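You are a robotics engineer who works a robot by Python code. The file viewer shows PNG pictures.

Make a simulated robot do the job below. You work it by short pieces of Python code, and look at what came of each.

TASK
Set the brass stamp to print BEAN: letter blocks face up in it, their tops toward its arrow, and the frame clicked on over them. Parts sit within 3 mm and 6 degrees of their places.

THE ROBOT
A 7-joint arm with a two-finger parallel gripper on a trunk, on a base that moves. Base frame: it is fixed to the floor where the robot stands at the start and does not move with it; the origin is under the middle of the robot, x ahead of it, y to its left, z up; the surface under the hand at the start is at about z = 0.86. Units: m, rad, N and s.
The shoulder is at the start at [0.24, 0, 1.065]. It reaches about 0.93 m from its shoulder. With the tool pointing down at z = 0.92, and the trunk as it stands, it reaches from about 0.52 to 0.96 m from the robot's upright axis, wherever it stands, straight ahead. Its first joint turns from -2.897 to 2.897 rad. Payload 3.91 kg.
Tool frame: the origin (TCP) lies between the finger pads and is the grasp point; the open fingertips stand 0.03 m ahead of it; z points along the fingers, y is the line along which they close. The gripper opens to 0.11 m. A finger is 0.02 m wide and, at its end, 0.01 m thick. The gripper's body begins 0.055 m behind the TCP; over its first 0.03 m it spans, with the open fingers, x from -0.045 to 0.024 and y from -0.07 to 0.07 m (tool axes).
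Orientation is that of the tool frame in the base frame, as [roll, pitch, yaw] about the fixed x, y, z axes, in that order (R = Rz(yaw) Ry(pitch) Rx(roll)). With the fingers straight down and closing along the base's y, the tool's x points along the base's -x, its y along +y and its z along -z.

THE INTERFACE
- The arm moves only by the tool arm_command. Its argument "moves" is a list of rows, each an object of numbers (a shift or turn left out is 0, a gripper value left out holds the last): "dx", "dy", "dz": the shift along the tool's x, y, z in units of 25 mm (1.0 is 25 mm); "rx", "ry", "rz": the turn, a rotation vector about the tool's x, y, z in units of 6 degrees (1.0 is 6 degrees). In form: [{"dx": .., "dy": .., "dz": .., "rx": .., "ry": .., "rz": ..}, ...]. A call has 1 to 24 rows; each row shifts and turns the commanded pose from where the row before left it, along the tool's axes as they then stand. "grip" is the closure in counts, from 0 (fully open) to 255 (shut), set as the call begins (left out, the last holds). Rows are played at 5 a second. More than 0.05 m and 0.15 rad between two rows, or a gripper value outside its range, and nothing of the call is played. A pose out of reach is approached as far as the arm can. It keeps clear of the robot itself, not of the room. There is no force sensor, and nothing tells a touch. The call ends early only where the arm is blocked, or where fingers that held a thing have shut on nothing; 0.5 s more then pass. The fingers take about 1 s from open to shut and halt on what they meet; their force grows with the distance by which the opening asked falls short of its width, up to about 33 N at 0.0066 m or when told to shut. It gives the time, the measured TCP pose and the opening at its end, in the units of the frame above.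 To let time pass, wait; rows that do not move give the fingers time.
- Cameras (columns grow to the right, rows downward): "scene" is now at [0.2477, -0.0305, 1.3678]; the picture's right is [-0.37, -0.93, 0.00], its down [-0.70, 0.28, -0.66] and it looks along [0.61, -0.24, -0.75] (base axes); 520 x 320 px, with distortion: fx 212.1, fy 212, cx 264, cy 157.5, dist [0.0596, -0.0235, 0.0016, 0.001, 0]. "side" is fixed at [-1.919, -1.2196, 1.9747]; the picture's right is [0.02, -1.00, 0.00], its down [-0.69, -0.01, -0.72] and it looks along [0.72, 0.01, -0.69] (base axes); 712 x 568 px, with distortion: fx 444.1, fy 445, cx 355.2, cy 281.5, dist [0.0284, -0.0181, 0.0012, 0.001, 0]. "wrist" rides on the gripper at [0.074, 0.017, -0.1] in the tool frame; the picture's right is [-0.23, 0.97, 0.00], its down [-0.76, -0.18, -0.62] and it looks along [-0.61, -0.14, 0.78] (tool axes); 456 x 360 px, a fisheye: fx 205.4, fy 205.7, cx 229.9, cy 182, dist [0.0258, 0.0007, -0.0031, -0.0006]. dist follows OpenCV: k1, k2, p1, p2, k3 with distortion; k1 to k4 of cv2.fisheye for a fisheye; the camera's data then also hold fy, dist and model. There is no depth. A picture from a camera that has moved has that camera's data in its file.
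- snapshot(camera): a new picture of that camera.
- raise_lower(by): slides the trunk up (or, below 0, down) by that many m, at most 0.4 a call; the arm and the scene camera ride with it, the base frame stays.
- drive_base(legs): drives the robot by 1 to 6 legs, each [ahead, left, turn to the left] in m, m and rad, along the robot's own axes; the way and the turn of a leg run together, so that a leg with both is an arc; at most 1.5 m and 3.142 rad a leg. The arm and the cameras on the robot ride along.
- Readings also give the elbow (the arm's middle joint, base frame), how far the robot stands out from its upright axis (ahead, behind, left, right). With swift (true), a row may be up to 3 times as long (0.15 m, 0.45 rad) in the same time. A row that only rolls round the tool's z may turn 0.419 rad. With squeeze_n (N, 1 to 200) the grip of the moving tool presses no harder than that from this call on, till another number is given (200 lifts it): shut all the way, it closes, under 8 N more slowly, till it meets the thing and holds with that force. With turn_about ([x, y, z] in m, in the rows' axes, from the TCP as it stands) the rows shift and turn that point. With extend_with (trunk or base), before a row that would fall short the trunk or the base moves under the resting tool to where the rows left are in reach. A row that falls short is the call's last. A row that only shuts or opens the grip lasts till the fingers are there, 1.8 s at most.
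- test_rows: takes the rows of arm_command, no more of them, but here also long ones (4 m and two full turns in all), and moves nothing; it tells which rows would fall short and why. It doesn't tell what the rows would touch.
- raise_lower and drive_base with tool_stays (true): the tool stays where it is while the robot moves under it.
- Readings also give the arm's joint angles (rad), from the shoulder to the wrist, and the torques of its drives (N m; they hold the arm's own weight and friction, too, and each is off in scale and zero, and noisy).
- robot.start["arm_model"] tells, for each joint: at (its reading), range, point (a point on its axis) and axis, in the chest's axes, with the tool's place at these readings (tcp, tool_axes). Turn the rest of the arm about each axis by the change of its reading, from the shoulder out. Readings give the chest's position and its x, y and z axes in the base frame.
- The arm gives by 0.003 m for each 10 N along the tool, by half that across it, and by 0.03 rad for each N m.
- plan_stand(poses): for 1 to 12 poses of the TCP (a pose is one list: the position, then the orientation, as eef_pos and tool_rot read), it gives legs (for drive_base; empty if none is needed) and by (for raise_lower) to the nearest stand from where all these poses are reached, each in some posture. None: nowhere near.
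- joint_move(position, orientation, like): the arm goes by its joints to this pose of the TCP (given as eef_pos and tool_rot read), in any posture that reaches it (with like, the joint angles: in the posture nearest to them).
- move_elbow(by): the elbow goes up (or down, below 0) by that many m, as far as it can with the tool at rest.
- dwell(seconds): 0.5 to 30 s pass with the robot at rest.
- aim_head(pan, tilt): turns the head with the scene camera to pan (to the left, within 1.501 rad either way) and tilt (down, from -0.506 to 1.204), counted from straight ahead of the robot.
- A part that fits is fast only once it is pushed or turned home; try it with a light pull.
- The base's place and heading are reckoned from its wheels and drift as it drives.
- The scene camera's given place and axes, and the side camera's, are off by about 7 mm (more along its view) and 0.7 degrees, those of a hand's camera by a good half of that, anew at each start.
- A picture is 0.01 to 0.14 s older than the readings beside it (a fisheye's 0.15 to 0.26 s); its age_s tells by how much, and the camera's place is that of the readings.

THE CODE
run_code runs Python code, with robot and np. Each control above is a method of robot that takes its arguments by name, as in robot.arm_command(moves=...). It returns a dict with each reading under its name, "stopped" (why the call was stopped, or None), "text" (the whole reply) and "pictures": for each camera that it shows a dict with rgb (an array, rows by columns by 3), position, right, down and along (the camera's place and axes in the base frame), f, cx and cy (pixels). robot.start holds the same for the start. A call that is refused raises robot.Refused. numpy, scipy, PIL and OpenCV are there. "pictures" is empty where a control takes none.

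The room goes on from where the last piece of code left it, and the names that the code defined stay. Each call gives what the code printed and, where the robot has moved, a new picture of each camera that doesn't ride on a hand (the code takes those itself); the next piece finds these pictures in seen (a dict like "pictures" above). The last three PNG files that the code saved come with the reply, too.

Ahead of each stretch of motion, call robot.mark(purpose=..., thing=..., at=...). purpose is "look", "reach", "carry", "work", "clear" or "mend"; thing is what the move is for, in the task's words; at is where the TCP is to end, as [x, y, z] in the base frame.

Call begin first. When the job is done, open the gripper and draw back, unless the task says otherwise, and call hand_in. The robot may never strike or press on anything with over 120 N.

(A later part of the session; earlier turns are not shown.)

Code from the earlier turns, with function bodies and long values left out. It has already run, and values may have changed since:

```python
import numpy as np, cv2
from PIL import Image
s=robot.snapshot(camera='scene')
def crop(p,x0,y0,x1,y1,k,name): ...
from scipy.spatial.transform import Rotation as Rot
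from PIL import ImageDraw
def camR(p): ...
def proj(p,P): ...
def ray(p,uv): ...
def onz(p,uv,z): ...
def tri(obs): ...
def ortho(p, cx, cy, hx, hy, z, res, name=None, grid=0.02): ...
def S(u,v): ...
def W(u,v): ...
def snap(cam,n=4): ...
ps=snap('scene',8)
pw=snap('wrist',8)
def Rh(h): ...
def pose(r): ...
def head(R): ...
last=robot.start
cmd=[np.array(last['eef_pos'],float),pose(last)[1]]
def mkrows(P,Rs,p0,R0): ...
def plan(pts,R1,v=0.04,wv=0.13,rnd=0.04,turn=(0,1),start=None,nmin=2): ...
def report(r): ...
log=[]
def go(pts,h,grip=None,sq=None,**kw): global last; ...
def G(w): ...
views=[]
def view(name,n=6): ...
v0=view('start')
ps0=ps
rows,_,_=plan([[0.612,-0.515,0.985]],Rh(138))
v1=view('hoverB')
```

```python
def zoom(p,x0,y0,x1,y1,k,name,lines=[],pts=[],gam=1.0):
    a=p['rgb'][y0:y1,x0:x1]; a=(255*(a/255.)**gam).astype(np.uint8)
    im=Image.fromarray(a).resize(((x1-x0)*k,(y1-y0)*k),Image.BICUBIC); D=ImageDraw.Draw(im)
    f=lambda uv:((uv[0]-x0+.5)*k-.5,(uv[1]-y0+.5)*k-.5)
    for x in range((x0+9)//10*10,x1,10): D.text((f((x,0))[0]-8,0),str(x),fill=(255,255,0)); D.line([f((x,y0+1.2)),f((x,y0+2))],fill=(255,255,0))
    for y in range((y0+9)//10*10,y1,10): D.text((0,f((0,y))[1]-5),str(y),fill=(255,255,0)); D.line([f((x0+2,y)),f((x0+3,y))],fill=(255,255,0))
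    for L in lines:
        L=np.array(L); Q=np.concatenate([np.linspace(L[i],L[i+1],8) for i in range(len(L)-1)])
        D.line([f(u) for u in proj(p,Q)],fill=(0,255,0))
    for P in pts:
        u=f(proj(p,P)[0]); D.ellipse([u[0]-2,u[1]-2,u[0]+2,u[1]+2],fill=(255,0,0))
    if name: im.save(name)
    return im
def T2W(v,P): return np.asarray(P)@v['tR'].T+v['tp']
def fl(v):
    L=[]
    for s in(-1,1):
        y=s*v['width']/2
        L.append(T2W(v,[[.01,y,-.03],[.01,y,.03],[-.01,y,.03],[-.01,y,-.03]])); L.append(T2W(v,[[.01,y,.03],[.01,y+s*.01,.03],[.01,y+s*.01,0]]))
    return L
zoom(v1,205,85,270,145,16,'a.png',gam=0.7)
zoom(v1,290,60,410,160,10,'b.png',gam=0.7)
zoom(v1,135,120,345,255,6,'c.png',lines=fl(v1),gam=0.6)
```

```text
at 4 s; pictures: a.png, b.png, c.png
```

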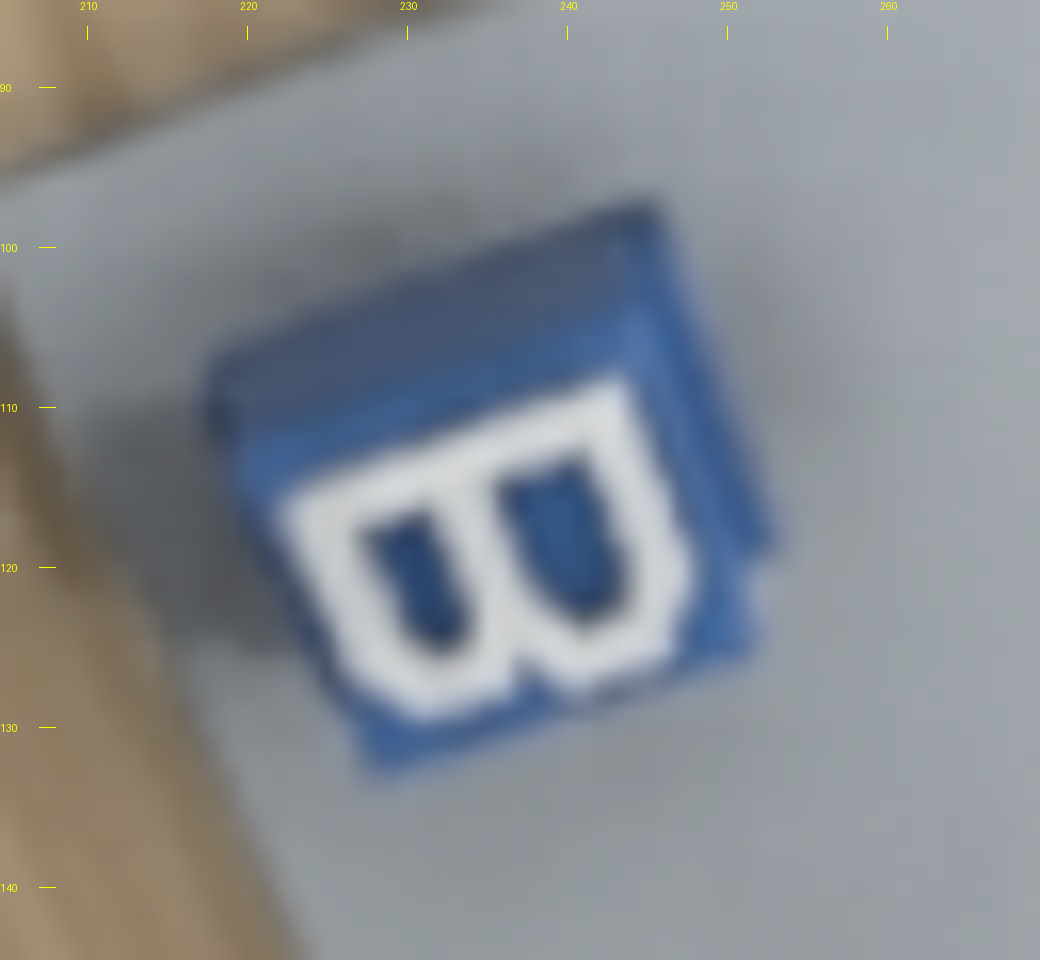

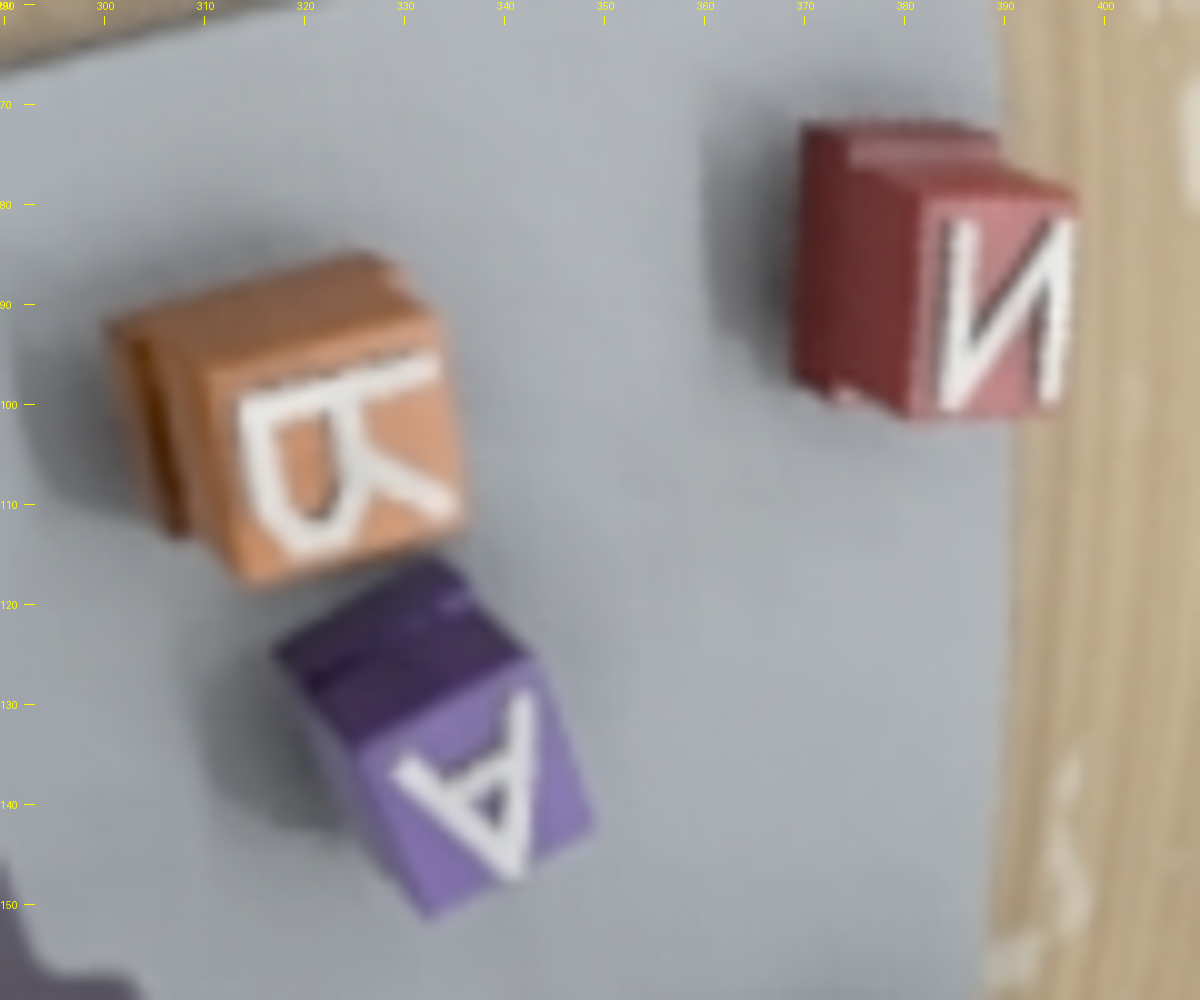

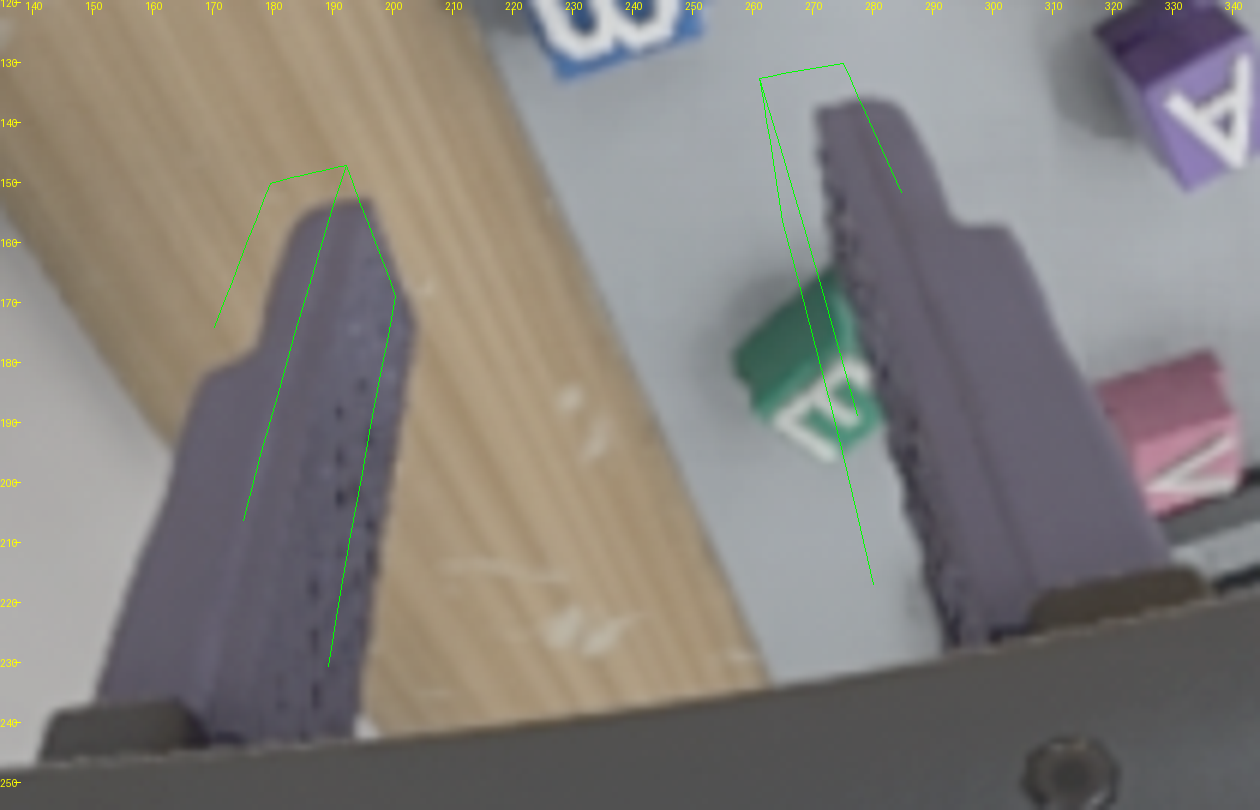

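```python
def tile(ims,name,cols=2):
    w=max(i.width for i in ims); h=max(i.height for i in ims); n=len(ims)
    T=Image.new('RGB',(w*cols,h*((n+cols-1)//cols)))
    for i,im in enumerate(ims): T.paste(im,((i%cols)*w,(i//cols)*h))
    T.save(name)
tile([zoom(v1,165,140,215,190,12,None,gam=.7),zoom(v1,258,125,308,175,12,None,gam=.7),zoom(v0,125,150,175,200,12,None,gam=.7),zoom(v0,305,118,355,168,12,None,gam=.7)],'a.png')
tile([ortho(v0,0.53,-0.45,0.22,0.2,0.865,0.0006,None,0.04),ortho(v1,0.53,-0.45,0.22,0.2,0.865,0.0006,None,0.04)],'b.png')
```

```text
at 4 s; pictures: a.png, b.png
```

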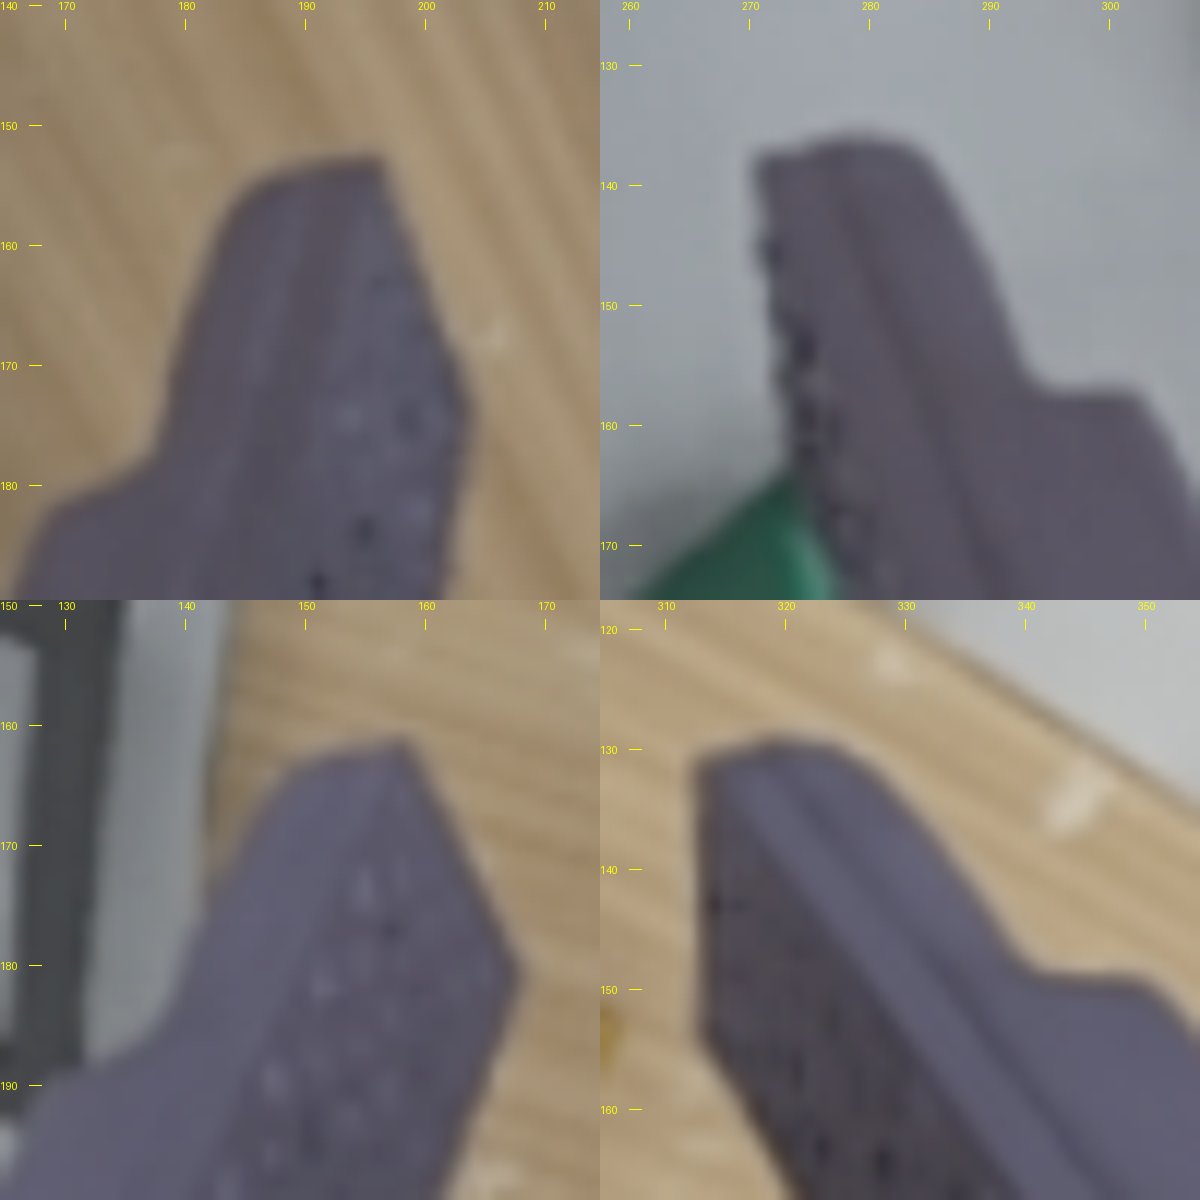

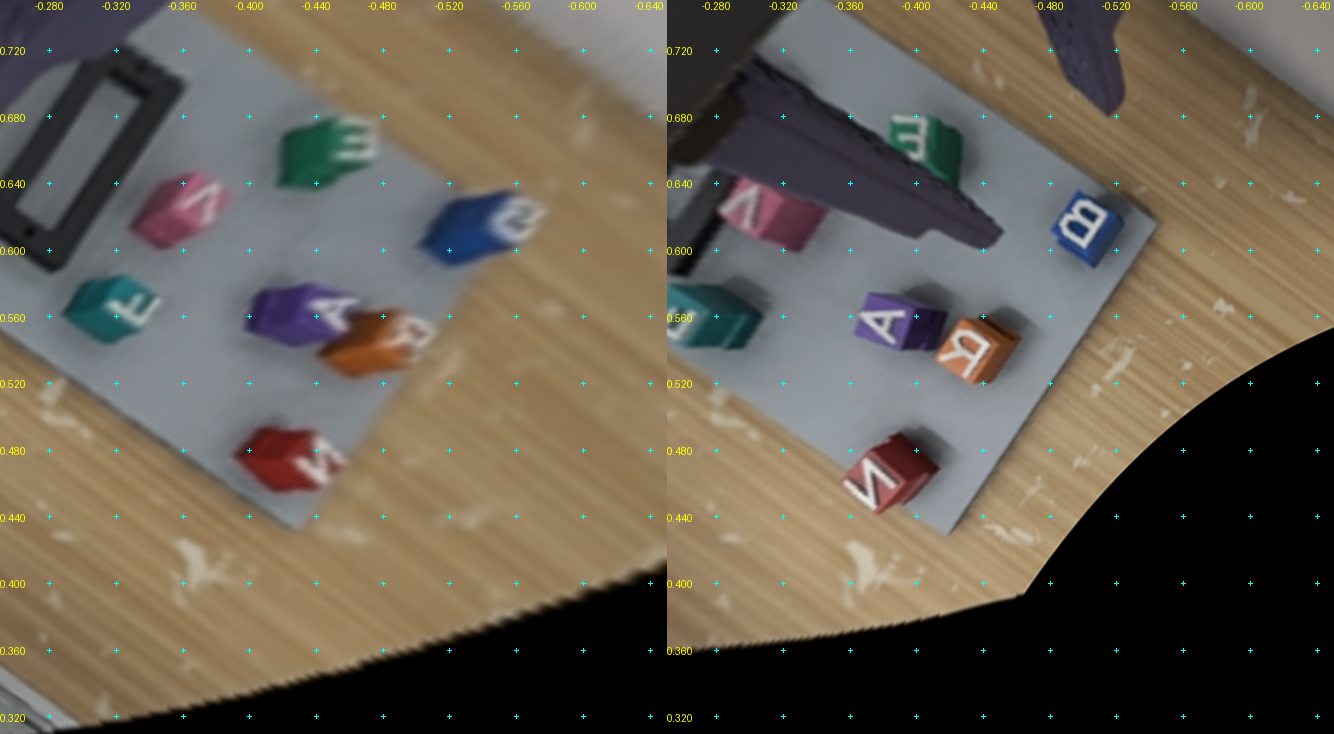

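```python
from scipy.optimize import least_squares
C0=np.mean([v['tR'].T@(v['position']-v['tp']) for v in views],0)
M0=Rot.from_matrix([camR(v)@v['tR'] for v in views]).mean().as_matrix()
for v in views: print(v['tR'].T@(v['position']-v['tp']), np.degrees(Rot.from_matrix(camR(v)@v['tR']@M0.T).as_rotvec()))
cal=dict(t=np.zeros(3),r=np.zeros(3),zt=0.865,st=np.zeros(3),sr=np.zeros(3),d={})
def cv_(v,c=None):
    c=c or cal; p=dict(v)
    if v['model']=='fisheye':
        d=c['d'].get(v['name'],np.zeros(6))
        tR=Rot.from_rotvec(d[3:]).as_matrix()@v['tR']; tp=v['tp']+d[:3]
        M=M0@Rot.from_rotvec(c['r']).as_matrix().T@tR.T; p['position']=tp+tR@(C0+c['t']); p['tR']=tR; p['tp']=tp
    else:
        M=camR(v)@Rot.from_rotvec(c['sr']).as_matrix().T; p['position']=v['position']+c['st']
    p['right'],p['down'],p['along']=M; return p
ps0['name']='scene0'
def woodmask(v):
    if 'wm' in v: return v['wm']
    h=cv2.cvtColor(v['rgb'],cv2.COLOR_RGB2HSV).astype(int)
    m=((h[...,0]>=12)&(h[...,0]<=26)&(h[...,1]>35)&(h[...,1]<150)&(h[...,2]>70)).astype(np.uint8)
    m=cv2.morphologyEx(m,cv2.MORPH_CLOSE,np.ones((3,3),np.uint8)); m=cv2.erode(m,np.ones((5,5),np.uint8),borderValue=0); v['wm']=m; return m
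RES=0.001; GX,GY=np.meshgrid(np.arange(0.95,0.25,-RES),np.arange(0.25,-0.75,-RES),indexing='ij')
def plane(v):
    p=cv_(v); P=np.c_[GX.ravel(),GY.ravel(),np.full(GX.size,cal['zt'])]; uv=proj(p,P).astype(np.float32)
    U,V=uv[:,0].reshape(GX.shape),uv[:,1].reshape(GX.shape)
    g=cv2.remap(np.log(v['rgb'][...,2].astype(np.float32)+10),U,V,cv2.INTER_CUBIC); m=cv2.remap(woodmask(v),U,V,cv2.INTER_NEAREST)
    mf=m.astype(np.float32); g=cv2.GaussianBlur(g,(0,0),1.2)-cv2.GaussianBlur(g*mf,(0,0),9)/(cv2.GaussianBlur(mf,(0,0),9)+1e-3)
    return g.astype(np.float32),m,p
def match(vs,pairs=None,sr=12,hw=13):
    PL={v['name']:plane(v) for v in vs}; out=[]
    for i,a in enumerate(vs):
        for b in vs[i+1:]:
            if pairs and not pairs(a,b): continue
            ga,ma,pa=PL[a['name']]; gb,mb,pb=PL[b['name']]
            m=cv2.erode(ma*mb,np.ones((2*hw+1,2*hw+1),np.uint8)); e=hw+sr+1; m[:e]=0;m[-e:]=0;m[:,:e]=0;m[:,-e:]=0
            if not m.any(): continue
            f=cv2.goodFeaturesToTrack(ga,25,0.06,16,mask=m,blockSize=11); A=[];B=[]
            if f is None: continue
            for c,r in f.reshape(-1,2).astype(int):
                s=cv2.matchTemplate(gb[r-hw-sr:r+hw+sr+1,c-hw-sr:c+hw+sr+1],ga[r-hw:r+hw+1,c-hw:c+hw+1],cv2.TM_CCOEFF_NORMED)
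                y,x=np.unravel_index(s.argmax(),s.shape)
                if s.max()<0.78 or min(x,y)<1 or max(x,y)>2*sr-1: continue
                g=np.array([s[y+1,x]-s[y-1,x],s[y,x+1]-s[y,x-1]])/2
                hxy=(s[y+1,x+1]+s[y-1,x-1]-s[y+1,x-1]-s[y-1,x+1])/4
                H=np.array([[s[y+1,x]+s[y-1,x]-2*s[y,x],hxy],[hxy,s[y,x+1]+s[y,x-1]-2*s[y,x]]])
                if np.linalg.eigvalsh(-H)[0]<0.012: continue
                o=-np.linalg.solve(H,g)+[y-sr,x-sr]
                P=np.array([GX[r,c],GY[r,c],cal['zt']]); A.append(proj(pa,P)[0]); B.append(proj(pb,P-np.r_[o*RES,0])[0])
            if A: out.append((a,b,np.array(A),np.array(B)))
    return out
fobs=[(0.0505,-1,1,(196.5,152.3)),(0.0505,-1,-1,(204.1,173.8)),(0.0505,1,1,(270.1,137.2)),(0.11,-1,1,(158.9,160.6)),(0.11,-1,-1,(168.3,180.3)),(0.11,1,1,(312.2,130.9)),(0.11,1,-1,(312.7,154.0))]
def toolcam(c=None,v=None):
    q=dict(v or v0); q['tp']=np.zeros(3); q['tR']=np.eye(3); q['name']='_'; return cv_(q,c)
def BA(ms,ptobs=[],verbose=True):
    names=[v['name'] for v in views]
    def un(x): return dict(t=x[:3],r=x[3:6],zt=x[6],st=x[7:10],sr=x[10:13],f=x[13:16],d={n:x[16+6*i:22+6*i] for i,n in enumerate(names)})
    def res(x,split=False):
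        c=un(x); R=[x[:3]/.005,x[3:6]/.007,x[7:10]/.008,x[10:13]/.012,(x[13:16]-[.01,0,.03])/[.001,.001,.003]]
        for n in names: R.append(c['d'][n]/np.r_[[.0004]*3,[.0015]*3])
        tc=toolcam(c); F=[(proj(tc,[sx*x[13],sy*(w/2+x[14]),x[15]])[0]-uv)/.4 for w,sy,sx,uv in fobs]
        CV={}; Mx=[]
        for a,b,A,B in ms:
            for v in(a,b):
                if v['name'] not in CV: CV[v['name']]=cv_(v,c)
            pa,pb=CV[a['name']],CV[b['name']]; Pa=onz(pa,A,c['zt']); Pb=onz(pb,B,c['zt'])
            sg=np.hypot(*[np.sum((P-p['position'])**2,1)/(p['position'][2]-c['zt'])/205*.2 for P,p in((Pa,pa),(Pb,pb))])
            Mx.append(((Pa-Pb)[:,:2]/sg[:,None]).ravel())
        if split: return R,F,Mx
        return np.concatenate(R+F+Mx)
    x0=np.r_[cal['t'],cal['r'],cal['zt'],cal['st'],cal['sr'],cal.get('f',[.01,0,.03]),np.concatenate([cal['d'].get(n,np.zeros(6)) for n in names])]
    s=least_squares(res,x0,loss='soft_l1',f_scale=1.5,x_scale=.001,max_nfev=30); cal.update(un(s.x))
    sd=np.sqrt(np.diag(np.linalg.inv(s.jac.T@s.jac))); R,F,Mx=res(s.x,True)
    np.set_printoptions(suppress=True,precision=4,linewidth=160)
    print('t mm',s.x[:3]*1e3,sd[:3]*1e3,'\nr deg',np.degrees(s.x[3:6]),np.degrees(sd[3:6]),'\nzt',s.x[6],sd[6],'finger',s.x[13:16],sd[13:16],'\nscene',s.x[7:10],np.degrees(s.x[10:13]))
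    print('finger res px',np.round(np.concatenate(F)*.4,1)); print('n',sum(len(m) for m in Mx)//2,'rms',np.sqrt(np.mean(np.concatenate(Mx)**2)))
    if verbose:
        for n in names: print(' ',n,np.round(cal['d'][n][:3]*1e3,2),np.round(np.degrees(cal['d'][n][3:]),2))
for it in range(3):
    ms=match(views+[ps0],sr=16 if it==0 else 6); print([(a['name'],b['name'],len(A)) for a,b,A,B in ms]); BA(ms)
```

```text
[ 0.07441024  0.01731499 -0.09968976] [-0.0443933   0.05211365  0.04502036]
[ 0.07375766  0.01762801 -0.10039378] [ 0.0443933  -0.05211365 -0.04502036]
[('start', 'hoverB', 23), ('start', 'scene0', 24), ('hoverB', 'scene0', 22)]
t mm [ 0.4116 -4.2976  4.0256] [0.6125 0.2797 3.1854] 
r deg [ 0.0335 -0.0582 -0.201 ] [0.074  0.0875 0.1025] 
zt 0.8607080934259353 0.0031928645611652316 finger [0.0095 0.0006 0.0272] [0.0002 0.0003 0.0031] 
scene [-0.0026  0.0013 -0.0102] [-0.3142  0.1523  0.0062]
finger res px [-0.2 -0.1  0.1 -0.2  0.1  0.3 -0.1  0.3  0.3  0.3  0.1 -0.4 -0.2 -0.1]
n 69 rms 0.27205230382973594
  start [-0.07 -0.02  0.07] [-0.02 -0.    0.09]
  hoverB [ 0.08  0.02 -0.05] [ 0.03  0.03 -0.17]
[('start', 'hoverB', 23), ('start', 'scene0', 24), ('hoverB', 'scene0', 22)]
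t mm [ 0.4212 -4.3076  4.0216] [0.6114 0.2775 3.1983] 
r deg [ 0.0293 -0.0672 -0.1999] [0.0727 0.0864 0.1021] 
zt 0.8607056089974389 0.0032055190999225073 finger [0.0095 0.0006 0.0272] [0.0002 0.0003 0.0032] 
scene [-0.0027  0.0013 -0.0106] [-0.3218  0.1213  0.0078]
finger res px [-0.2 -0.1  0.1 -0.2  0.1  0.3 -0.1  0.3  0.3  0.3  0.1 -0.4 -0.2 -0.1]
n 69 rms 0.25308403920293715
  start [-0.07 -0.03  0.09] [-0.02 -0.01  0.08]
  hoverB [ 0.08  0.02 -0.07] [ 0.03  0.03 -0.17]
[('start', 'hoverB', 23), ('start', 'scene0', 24), ('hoverB', 'scene0', 22)]
t mm [ 0.3984 -4.3035  4.0149] [0.6104 0.2774 3.1976] 
r deg [ 0.0322 -0.0575 -0.2017] [0.073  0.0858 0.1015] 
zt 0.8606740362986263 0.0032047837382852638 finger [0.0095 0.0006 0.0272] [0.0002 0.0003 0.0032] 
scene [-0.0029  0.0011 -0.0106] [-0.3141  0.1126  0.0187]
finger res px [-0.2 -0.1  0.1 -0.2  0.1  0.3 -0.1  0.3  0.3  0.3  0.1 -0.4 -0.2 -0.1]
n 69 rms 0.2682385421943356
  start [-0.07 -0.03  0.09] [-0.02 -0.    0.08]
  hoverB [ 0.08  0.02 -0.07] [ 0.03  0.03 -0.16]
at 4 s; pictures: none, as the robot has not moved
```

```python
def Z(x0,y0,k): return lambda u,v:(x0+(u+.5)/k-.5,y0+(v+.5)/k-.5)
def loc(b,P):
    # b: x,y,z,heading of top (deg); local: (top, left, up)
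    a=np.radians(b[3]); R=np.array([[np.cos(a),-np.sin(a),0],[np.sin(a),np.cos(a),0],[0,0,1]]); return np.asarray(P,float)@R.T+np.array(b[:3])
def corner(dm,kind,st,sl):
    Wd,D,H,Df,hf=dm
    return {'t':[st*D/2,sl*Wd/2,H],'b':[st*Df/2,sl*Wd/2,0],'f':[st*Df/2,sl*Wd/2,hf],'i':[st*D/2,sl*Wd/2,hf]}[kind]
def blines(b,dm):
    c=lambda *a:corner(dm,*a); L=[]
    for sl in(-1,1): L.append([c('b',1,sl),c('f',1,sl),c('i',1,sl),c('t',1,sl),c('t',-1,sl),c('i',-1,sl),c('f',-1,sl),c('b',-1,sl),c('b',1,sl)])
    for k in 'tfb':
        for st in(-1,1): L.append([c(k,st,-1),c(k,st,1)])
    return [loc(b,l) for l in L]
za=Z(205,85,16); zb=Z(290,60,10)
bobs={'B':[(v1,'t',1,-1,za(238,440)),(v1,'t',-1,-1,za(648,298)),(v1,'t',-1,1,za(760,655)),(v1,'t',1,1,za(368,785)),(v1,'b',1,-1,za(195,358)),(v1,'b',-1,-1,za(660,190)),(v1,'f',-1,1,za(780,555))],
'R':[(v1,'t',1,-1,zb(205,372)),(v1,'t',-1,-1,zb(441,313)),(v1,'t',-1,1,zb(473,525)),(v1,'t',1,1,zb(243,592)),(v1,'b',1,-1,zb(100,320)),(v1,'b',-1,-1,zb(370,248)),(v1,'f',1,-1,zb(127,340)),(v1,'f',1,1,zb(170,543))],
'A':[(v1,'t',-1,-1,zb(355,750)),(v1,'t',-1,1,zb(535,655)),(v1,'t',1,1,zb(597,830)),(v1,'t',1,-1,zb(428,922)),(v1,'b',-1,-1,zb(268,650)),(v1,'b',-1,1,zb(440,553))],
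'N':[(v1,'t',-1,-1,zb(922,197)),(v1,'t',-1,1,zb(1078,190)),(v1,'t',1,1,zb(1058,420)),(v1,'t',1,-1,zb(903,422)),(v1,'b',-1,-1,zb(800,120)),(v1,'b',-1,1,zb(955,118)),(v1,'b',1,-1,zb(790,387)),(v1,'f',-1,-1,zb(850,140)),(v1,'f',-1,1,zb(1000,135)),(v1,'f',1,-1,zb(835,408))]}
B0={'B':[.607,-.508,-37],'R':[.54,-.45,-35],'A':[.556,-.405,70],'N':[.473,-.4,50]}
def res(x):
    R=[]
    for i,n in enumerate(B0):
        b=[x[6+3*i],x[7+3*i],x[5],x[8+3*i]]
        for v,k,st,sl,uv in bobs[n]: R.append(proj(cv_(v),loc(b,corner(x[:5],k,st,sl)))[0]-uv)
    R.append([(x[5]-ztray)/.0002]); return np.concatenate(R)
for a,b in [((114,305),(1164,142))]: print(tri([(cv_(v0),W(*a)),(cv_(v1),W(*b)),(cv_(ps0),S(1343,468))]))
ztray=cal['zt']+0.003
s=least_squares(res,np.r_[.02,.024,.025,.03,.01,ztray,np.concatenate(list(B0.values()))]); print(s.x[:6],s.x[6:].reshape(-1,3),np.std(s.fun))
dm=s.x[:5]; BL={n:[s.x[6+3*i],s.x[7+3*i],s.x[5],s.x[8+3*i]] for i,n in enumerate(B0)}
LL=sum([blines(b,dm) for b in BL.values()],[])
zoom(cv_(v1),205,60,410,160,7,'a.png',lines=LL,gam=.7)
zoom(cv_(v0),25,95,115,195,10,'b.png',lines=LL,gam=.7)
tile([zoom(v0,205,112,312,198,12,None,gam=.7)],'c.png',1)
```

```text
(array([ 0.4353, -0.4253,  0.8675]), [array([-0.14,  0.21]), array([-0.19,  0.67]), array([0.23, 0.31])])
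[0.024  0.0265 0.0235 0.0327 0.0091 0.8637] [[  0.6111  -0.5097 -34.9492]
 [  0.5437  -0.4483 -34.2461]
 [  0.5594  -0.4046  70.6579]
 [  0.475   -0.3993  48.0043]] 0.2775767025612299
at 4 s; pictures: a.png, b.png, c.png
```

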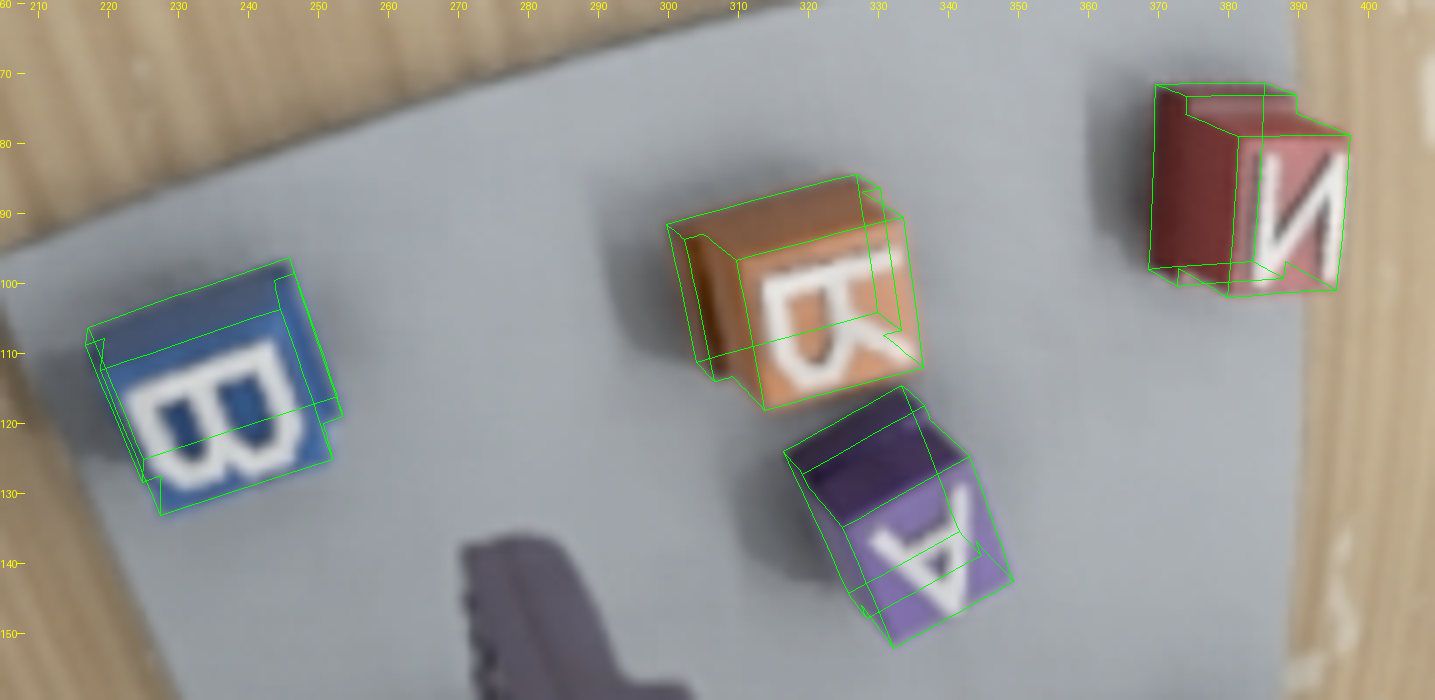

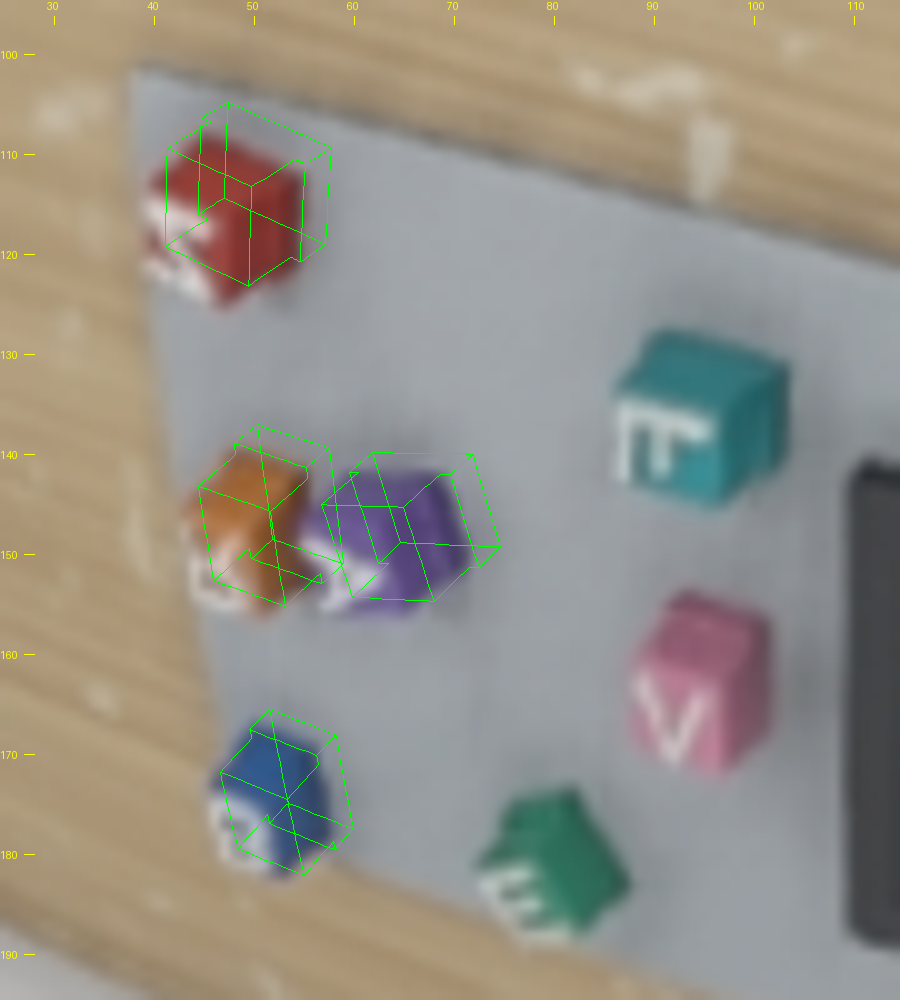

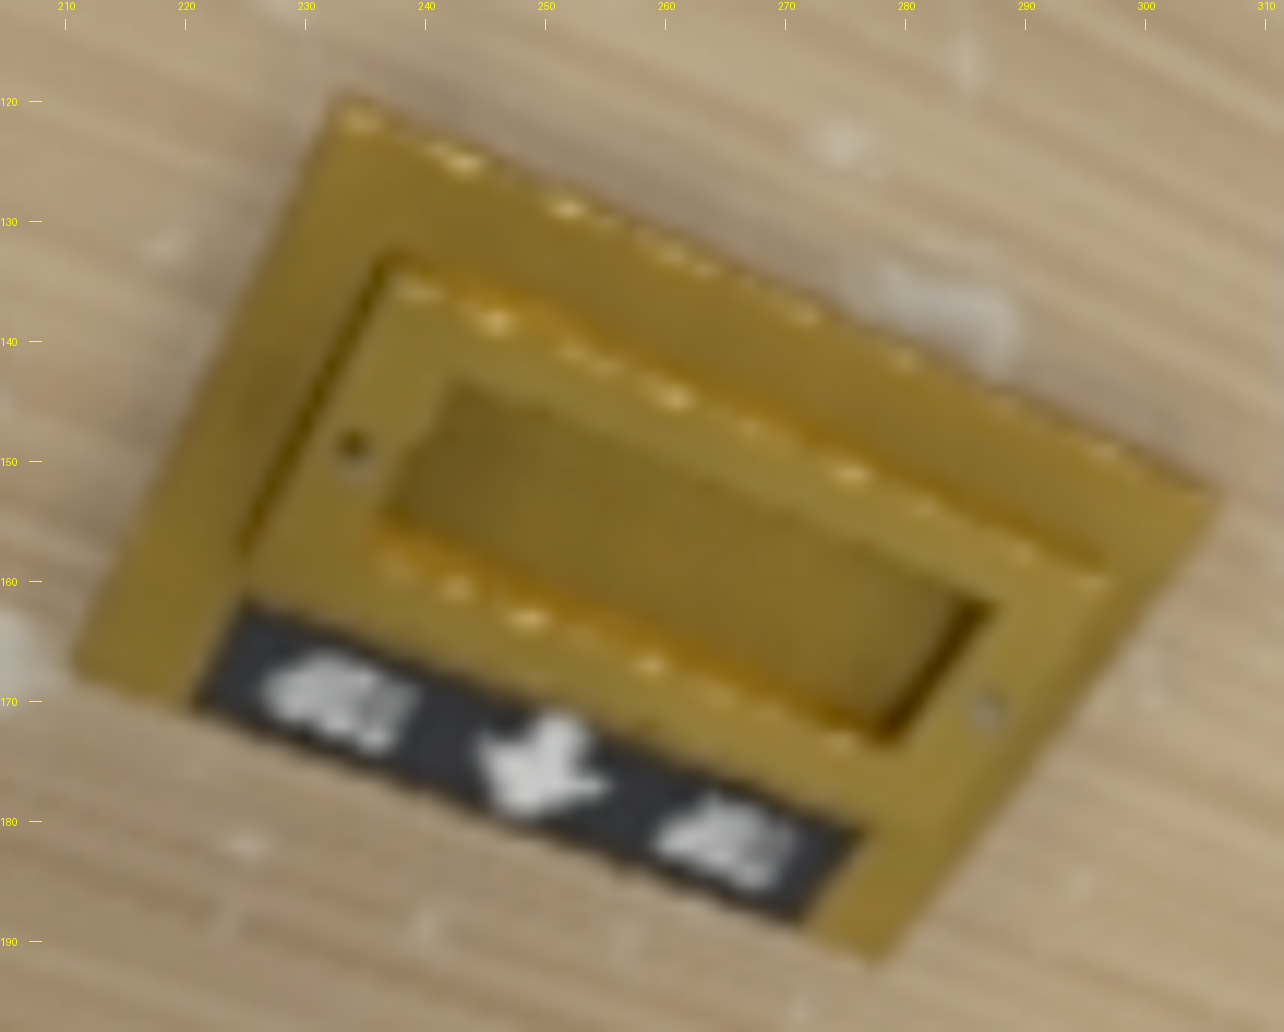

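```python
zc=Z(25,95,10)
allc=[(k,st,sl) for k in 'tbf' for st in(-1,1) for sl in(-1,1)]
for n,a,b in [('N',(200,133),(228,103)),('N',(307,172),(331,148)),('N',(225,310),(248,286)),('A',(447,470),(472,454)),('A',(470,560),(500,547)),('A',(410,617),(433,600)),('R',(235,448),(258,425)),('R',(305,470),(329,447)),('B',(310,745),(335,735)),('B',(330,835),(352,828)),('B',(283,882),(303,874))]:
    c=min(allc,key=lambda c:np.linalg.norm(proj(cv_(v0),loc(BL[n],corner(dm,*c)))[0]-zc(*b))); bobs[n].append((v0,*c,zc(*a)))
s=least_squares(lambda x:res(x)[:-1],s.x); print(s.x[:6],s.x[6:].reshape(-1,3),np.std(s.fun))
dm=s.x[:5]; BL={n:[s.x[6+3*i],s.x[7+3*i],s.x[5],s.x[8+3*i]] for i,n in enumerate(B0)}
LL=sum([blines(b,dm) for b in BL.values()],[])
zoom(cv_(ps0),270,118,380,194,12,'b.png',lines=LL,gam=.7)
zoom(cv_(ps0),160,138,238,188,16,'a.png',gam=.7)
zs=Z(205,112,12); c0=cv_(v0)
for z in(.87,.88):
    print(z)
    for nm,pts in [('base',[(340,92),(1228,490),(880,970),(68,670)]),('rim',[(392,268),(1112,575),(245,560)]),('pocket',[(455,375),(1000,605),(893,750),(368,550)]),('pins',[(352,445),(988,700)])]:
        P=onz(c0,[zs(*p) for p in pts],z); print(nm,P.mean(0),np.linalg.norm(np.diff(P,axis=0),axis=1),np.degrees(np.arctan2(*np.diff(P,axis=0)[:,1::-1].T)))
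```

```text
[0.0233 0.0257 0.0228 0.0317 0.0088 0.8699] [[  0.6094  -0.5111 -34.9004]
 [  0.544   -0.4515 -34.2354]
 [  0.5592  -0.4089  70.8907]
 [  0.4772  -0.4039  48.187 ]] 0.2791028931957195
0.87
base [ 0.7014 -0.0023  0.87  ] [0.1593 0.113  0.1602] [  53.5301  -36.1068 -127.4448]
rim [ 0.6795 -0.0076  0.87  ] [0.1319 0.1435] [  53.6066 -103.2967]
pocket [0.7019 0.0044 0.87  ] [0.1011 0.0332 0.0993] [  53.2344  -38.0739 -126.2184]
pins [0.7022 0.0038 0.87  ] [0.1192] [53.4549]
0.88
base [ 0.6949 -0.0025  0.88  ] [0.1546 0.1097 0.1554] [  53.5301  -36.1068 -127.4448]
rim [ 0.6735 -0.0076  0.88  ] [0.1279 0.1392] [  53.6066 -103.2967]
pocket [0.6953 0.004  0.88  ] [0.0981 0.0322 0.0963] [  53.2344  -38.0739 -126.2184]
pins [0.6956 0.0034 0.88  ] [0.1156] [53.4549]
at 4 s; pictures: b.png, a.png
```

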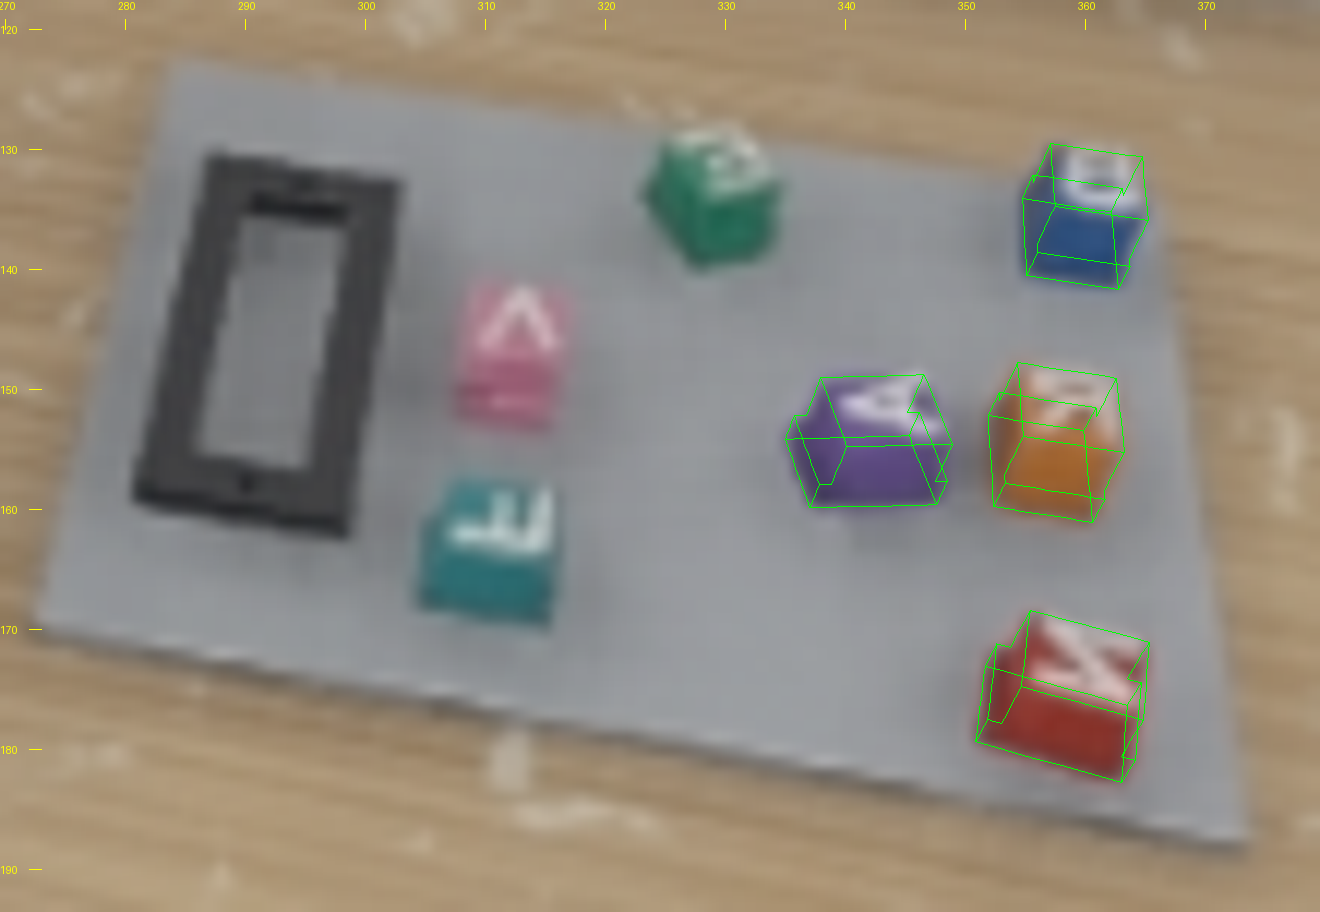

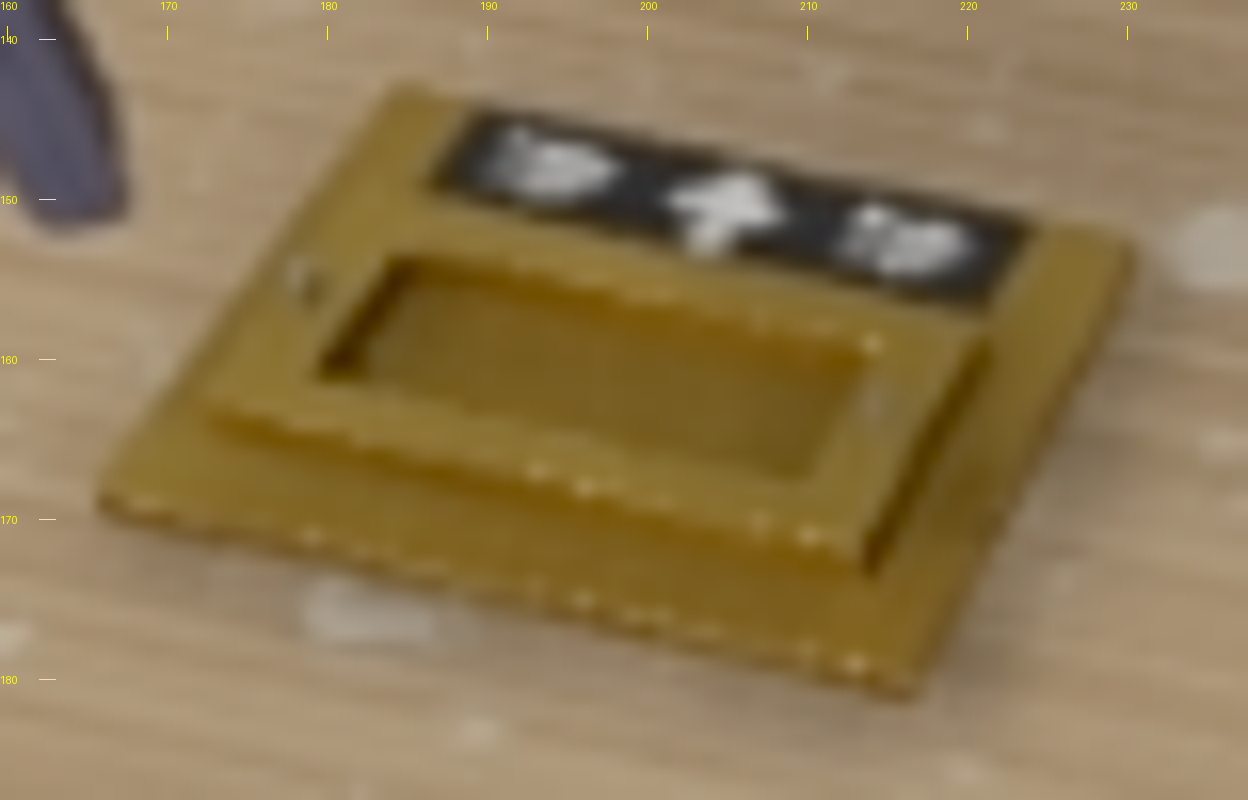

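```python
zq=Z(160,138,16)
for nm,a,b in [('nr',(340,92),(915,700)),('nl',(1228,490),(92,503)),('fl',(880,970),(400,80)),('fr',(68,670),(1140,240)),('lab1',(188,710),(1040,225)),('lab2',(803,930),(478,103)),('arrow',(535,770),(725,208)),('pk',(1000,605),(315,378)),('pk2',(893,750),(397,253))]:
    print(nm,tri([(c0,zs(*a)),(cv_(ps0),zq(*b))]))
robot.mark(purpose='reach',thing='letter block B',at=[0.6094,-0.5111,0.910])
r=go([[0.609,-0.5115,0.95],[0.609,-0.5115,0.9105]],145.1,grip=G(0.042),v=0.025,turn=(0,.6))
v2=view('atB')
zoom(cv_(v2),135,100,345,255,6,'a.png',lines=blines(BL['B'],dm),gam=.7)
crop(v2,0,0,456,360,3,'b.png')
```

```text
nr (array([ 0.6112, -0.034 ,  0.8646]), [array([-0.17,  0.07]), array([-0.11,  0.06])])
nl (array([0.7014, 0.0929, 0.8728]), [array([-0.5 , -0.12]), array([-0.39, -0.05])])
fl (array([0.8001, 0.0282, 0.8646]), [array([-0.26,  0.03]), array([-0.19,  0.03])])
fr (array([ 0.6982, -0.0993,  0.8696]), [array([-0.1,  0.1]), array([-0.07,  0.07])])
lab1 (array([ 0.7139, -0.0829,  0.8646]), [array([-0.06,  0.06]), array([-0.04,  0.04])])
lab2 (array([0.7832, 0.0143, 0.8687]), [array([-0.29,  0.07]), array([-0.21,  0.06])])
arrow (array([ 0.7346, -0.0267,  0.8709]), [array([ 0.1 , -0.06]), array([ 0.06, -0.05])])
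pk (array([0.7144, 0.0526, 0.8756]), [array([-0.59, -0.02]), array([-0.44,  0.02])])
pk2 (array([0.7401, 0.0335, 0.8758]), [array([-0.08,  0.01]), array([-0.06,  0.01])])
6 rows
t 5.5 pos [ 0.6084 -0.5114  0.9107] head 144.98 zaxis [ 0.0016  0.005  -1.    ] w 0.0421 stopped None
 err mm [-0.6  0.1  0.2] rot err deg [ 0.29 -0.09 -0.12]
 q [0.347, 1.773, 1.723, 1.21, 1.328, 1.506, 0.649] tau [-0.79, 25.58, -7.33, -2.44, -0.07, -0.02, 0.03] elbow [0.5596, -0.151, 1.1331] chest [0.1387, 0.0004, 1.0643] base [0.0009, 0.001, -0.004]
at 6 s; pictures: scene, side, a.png, b.png
```

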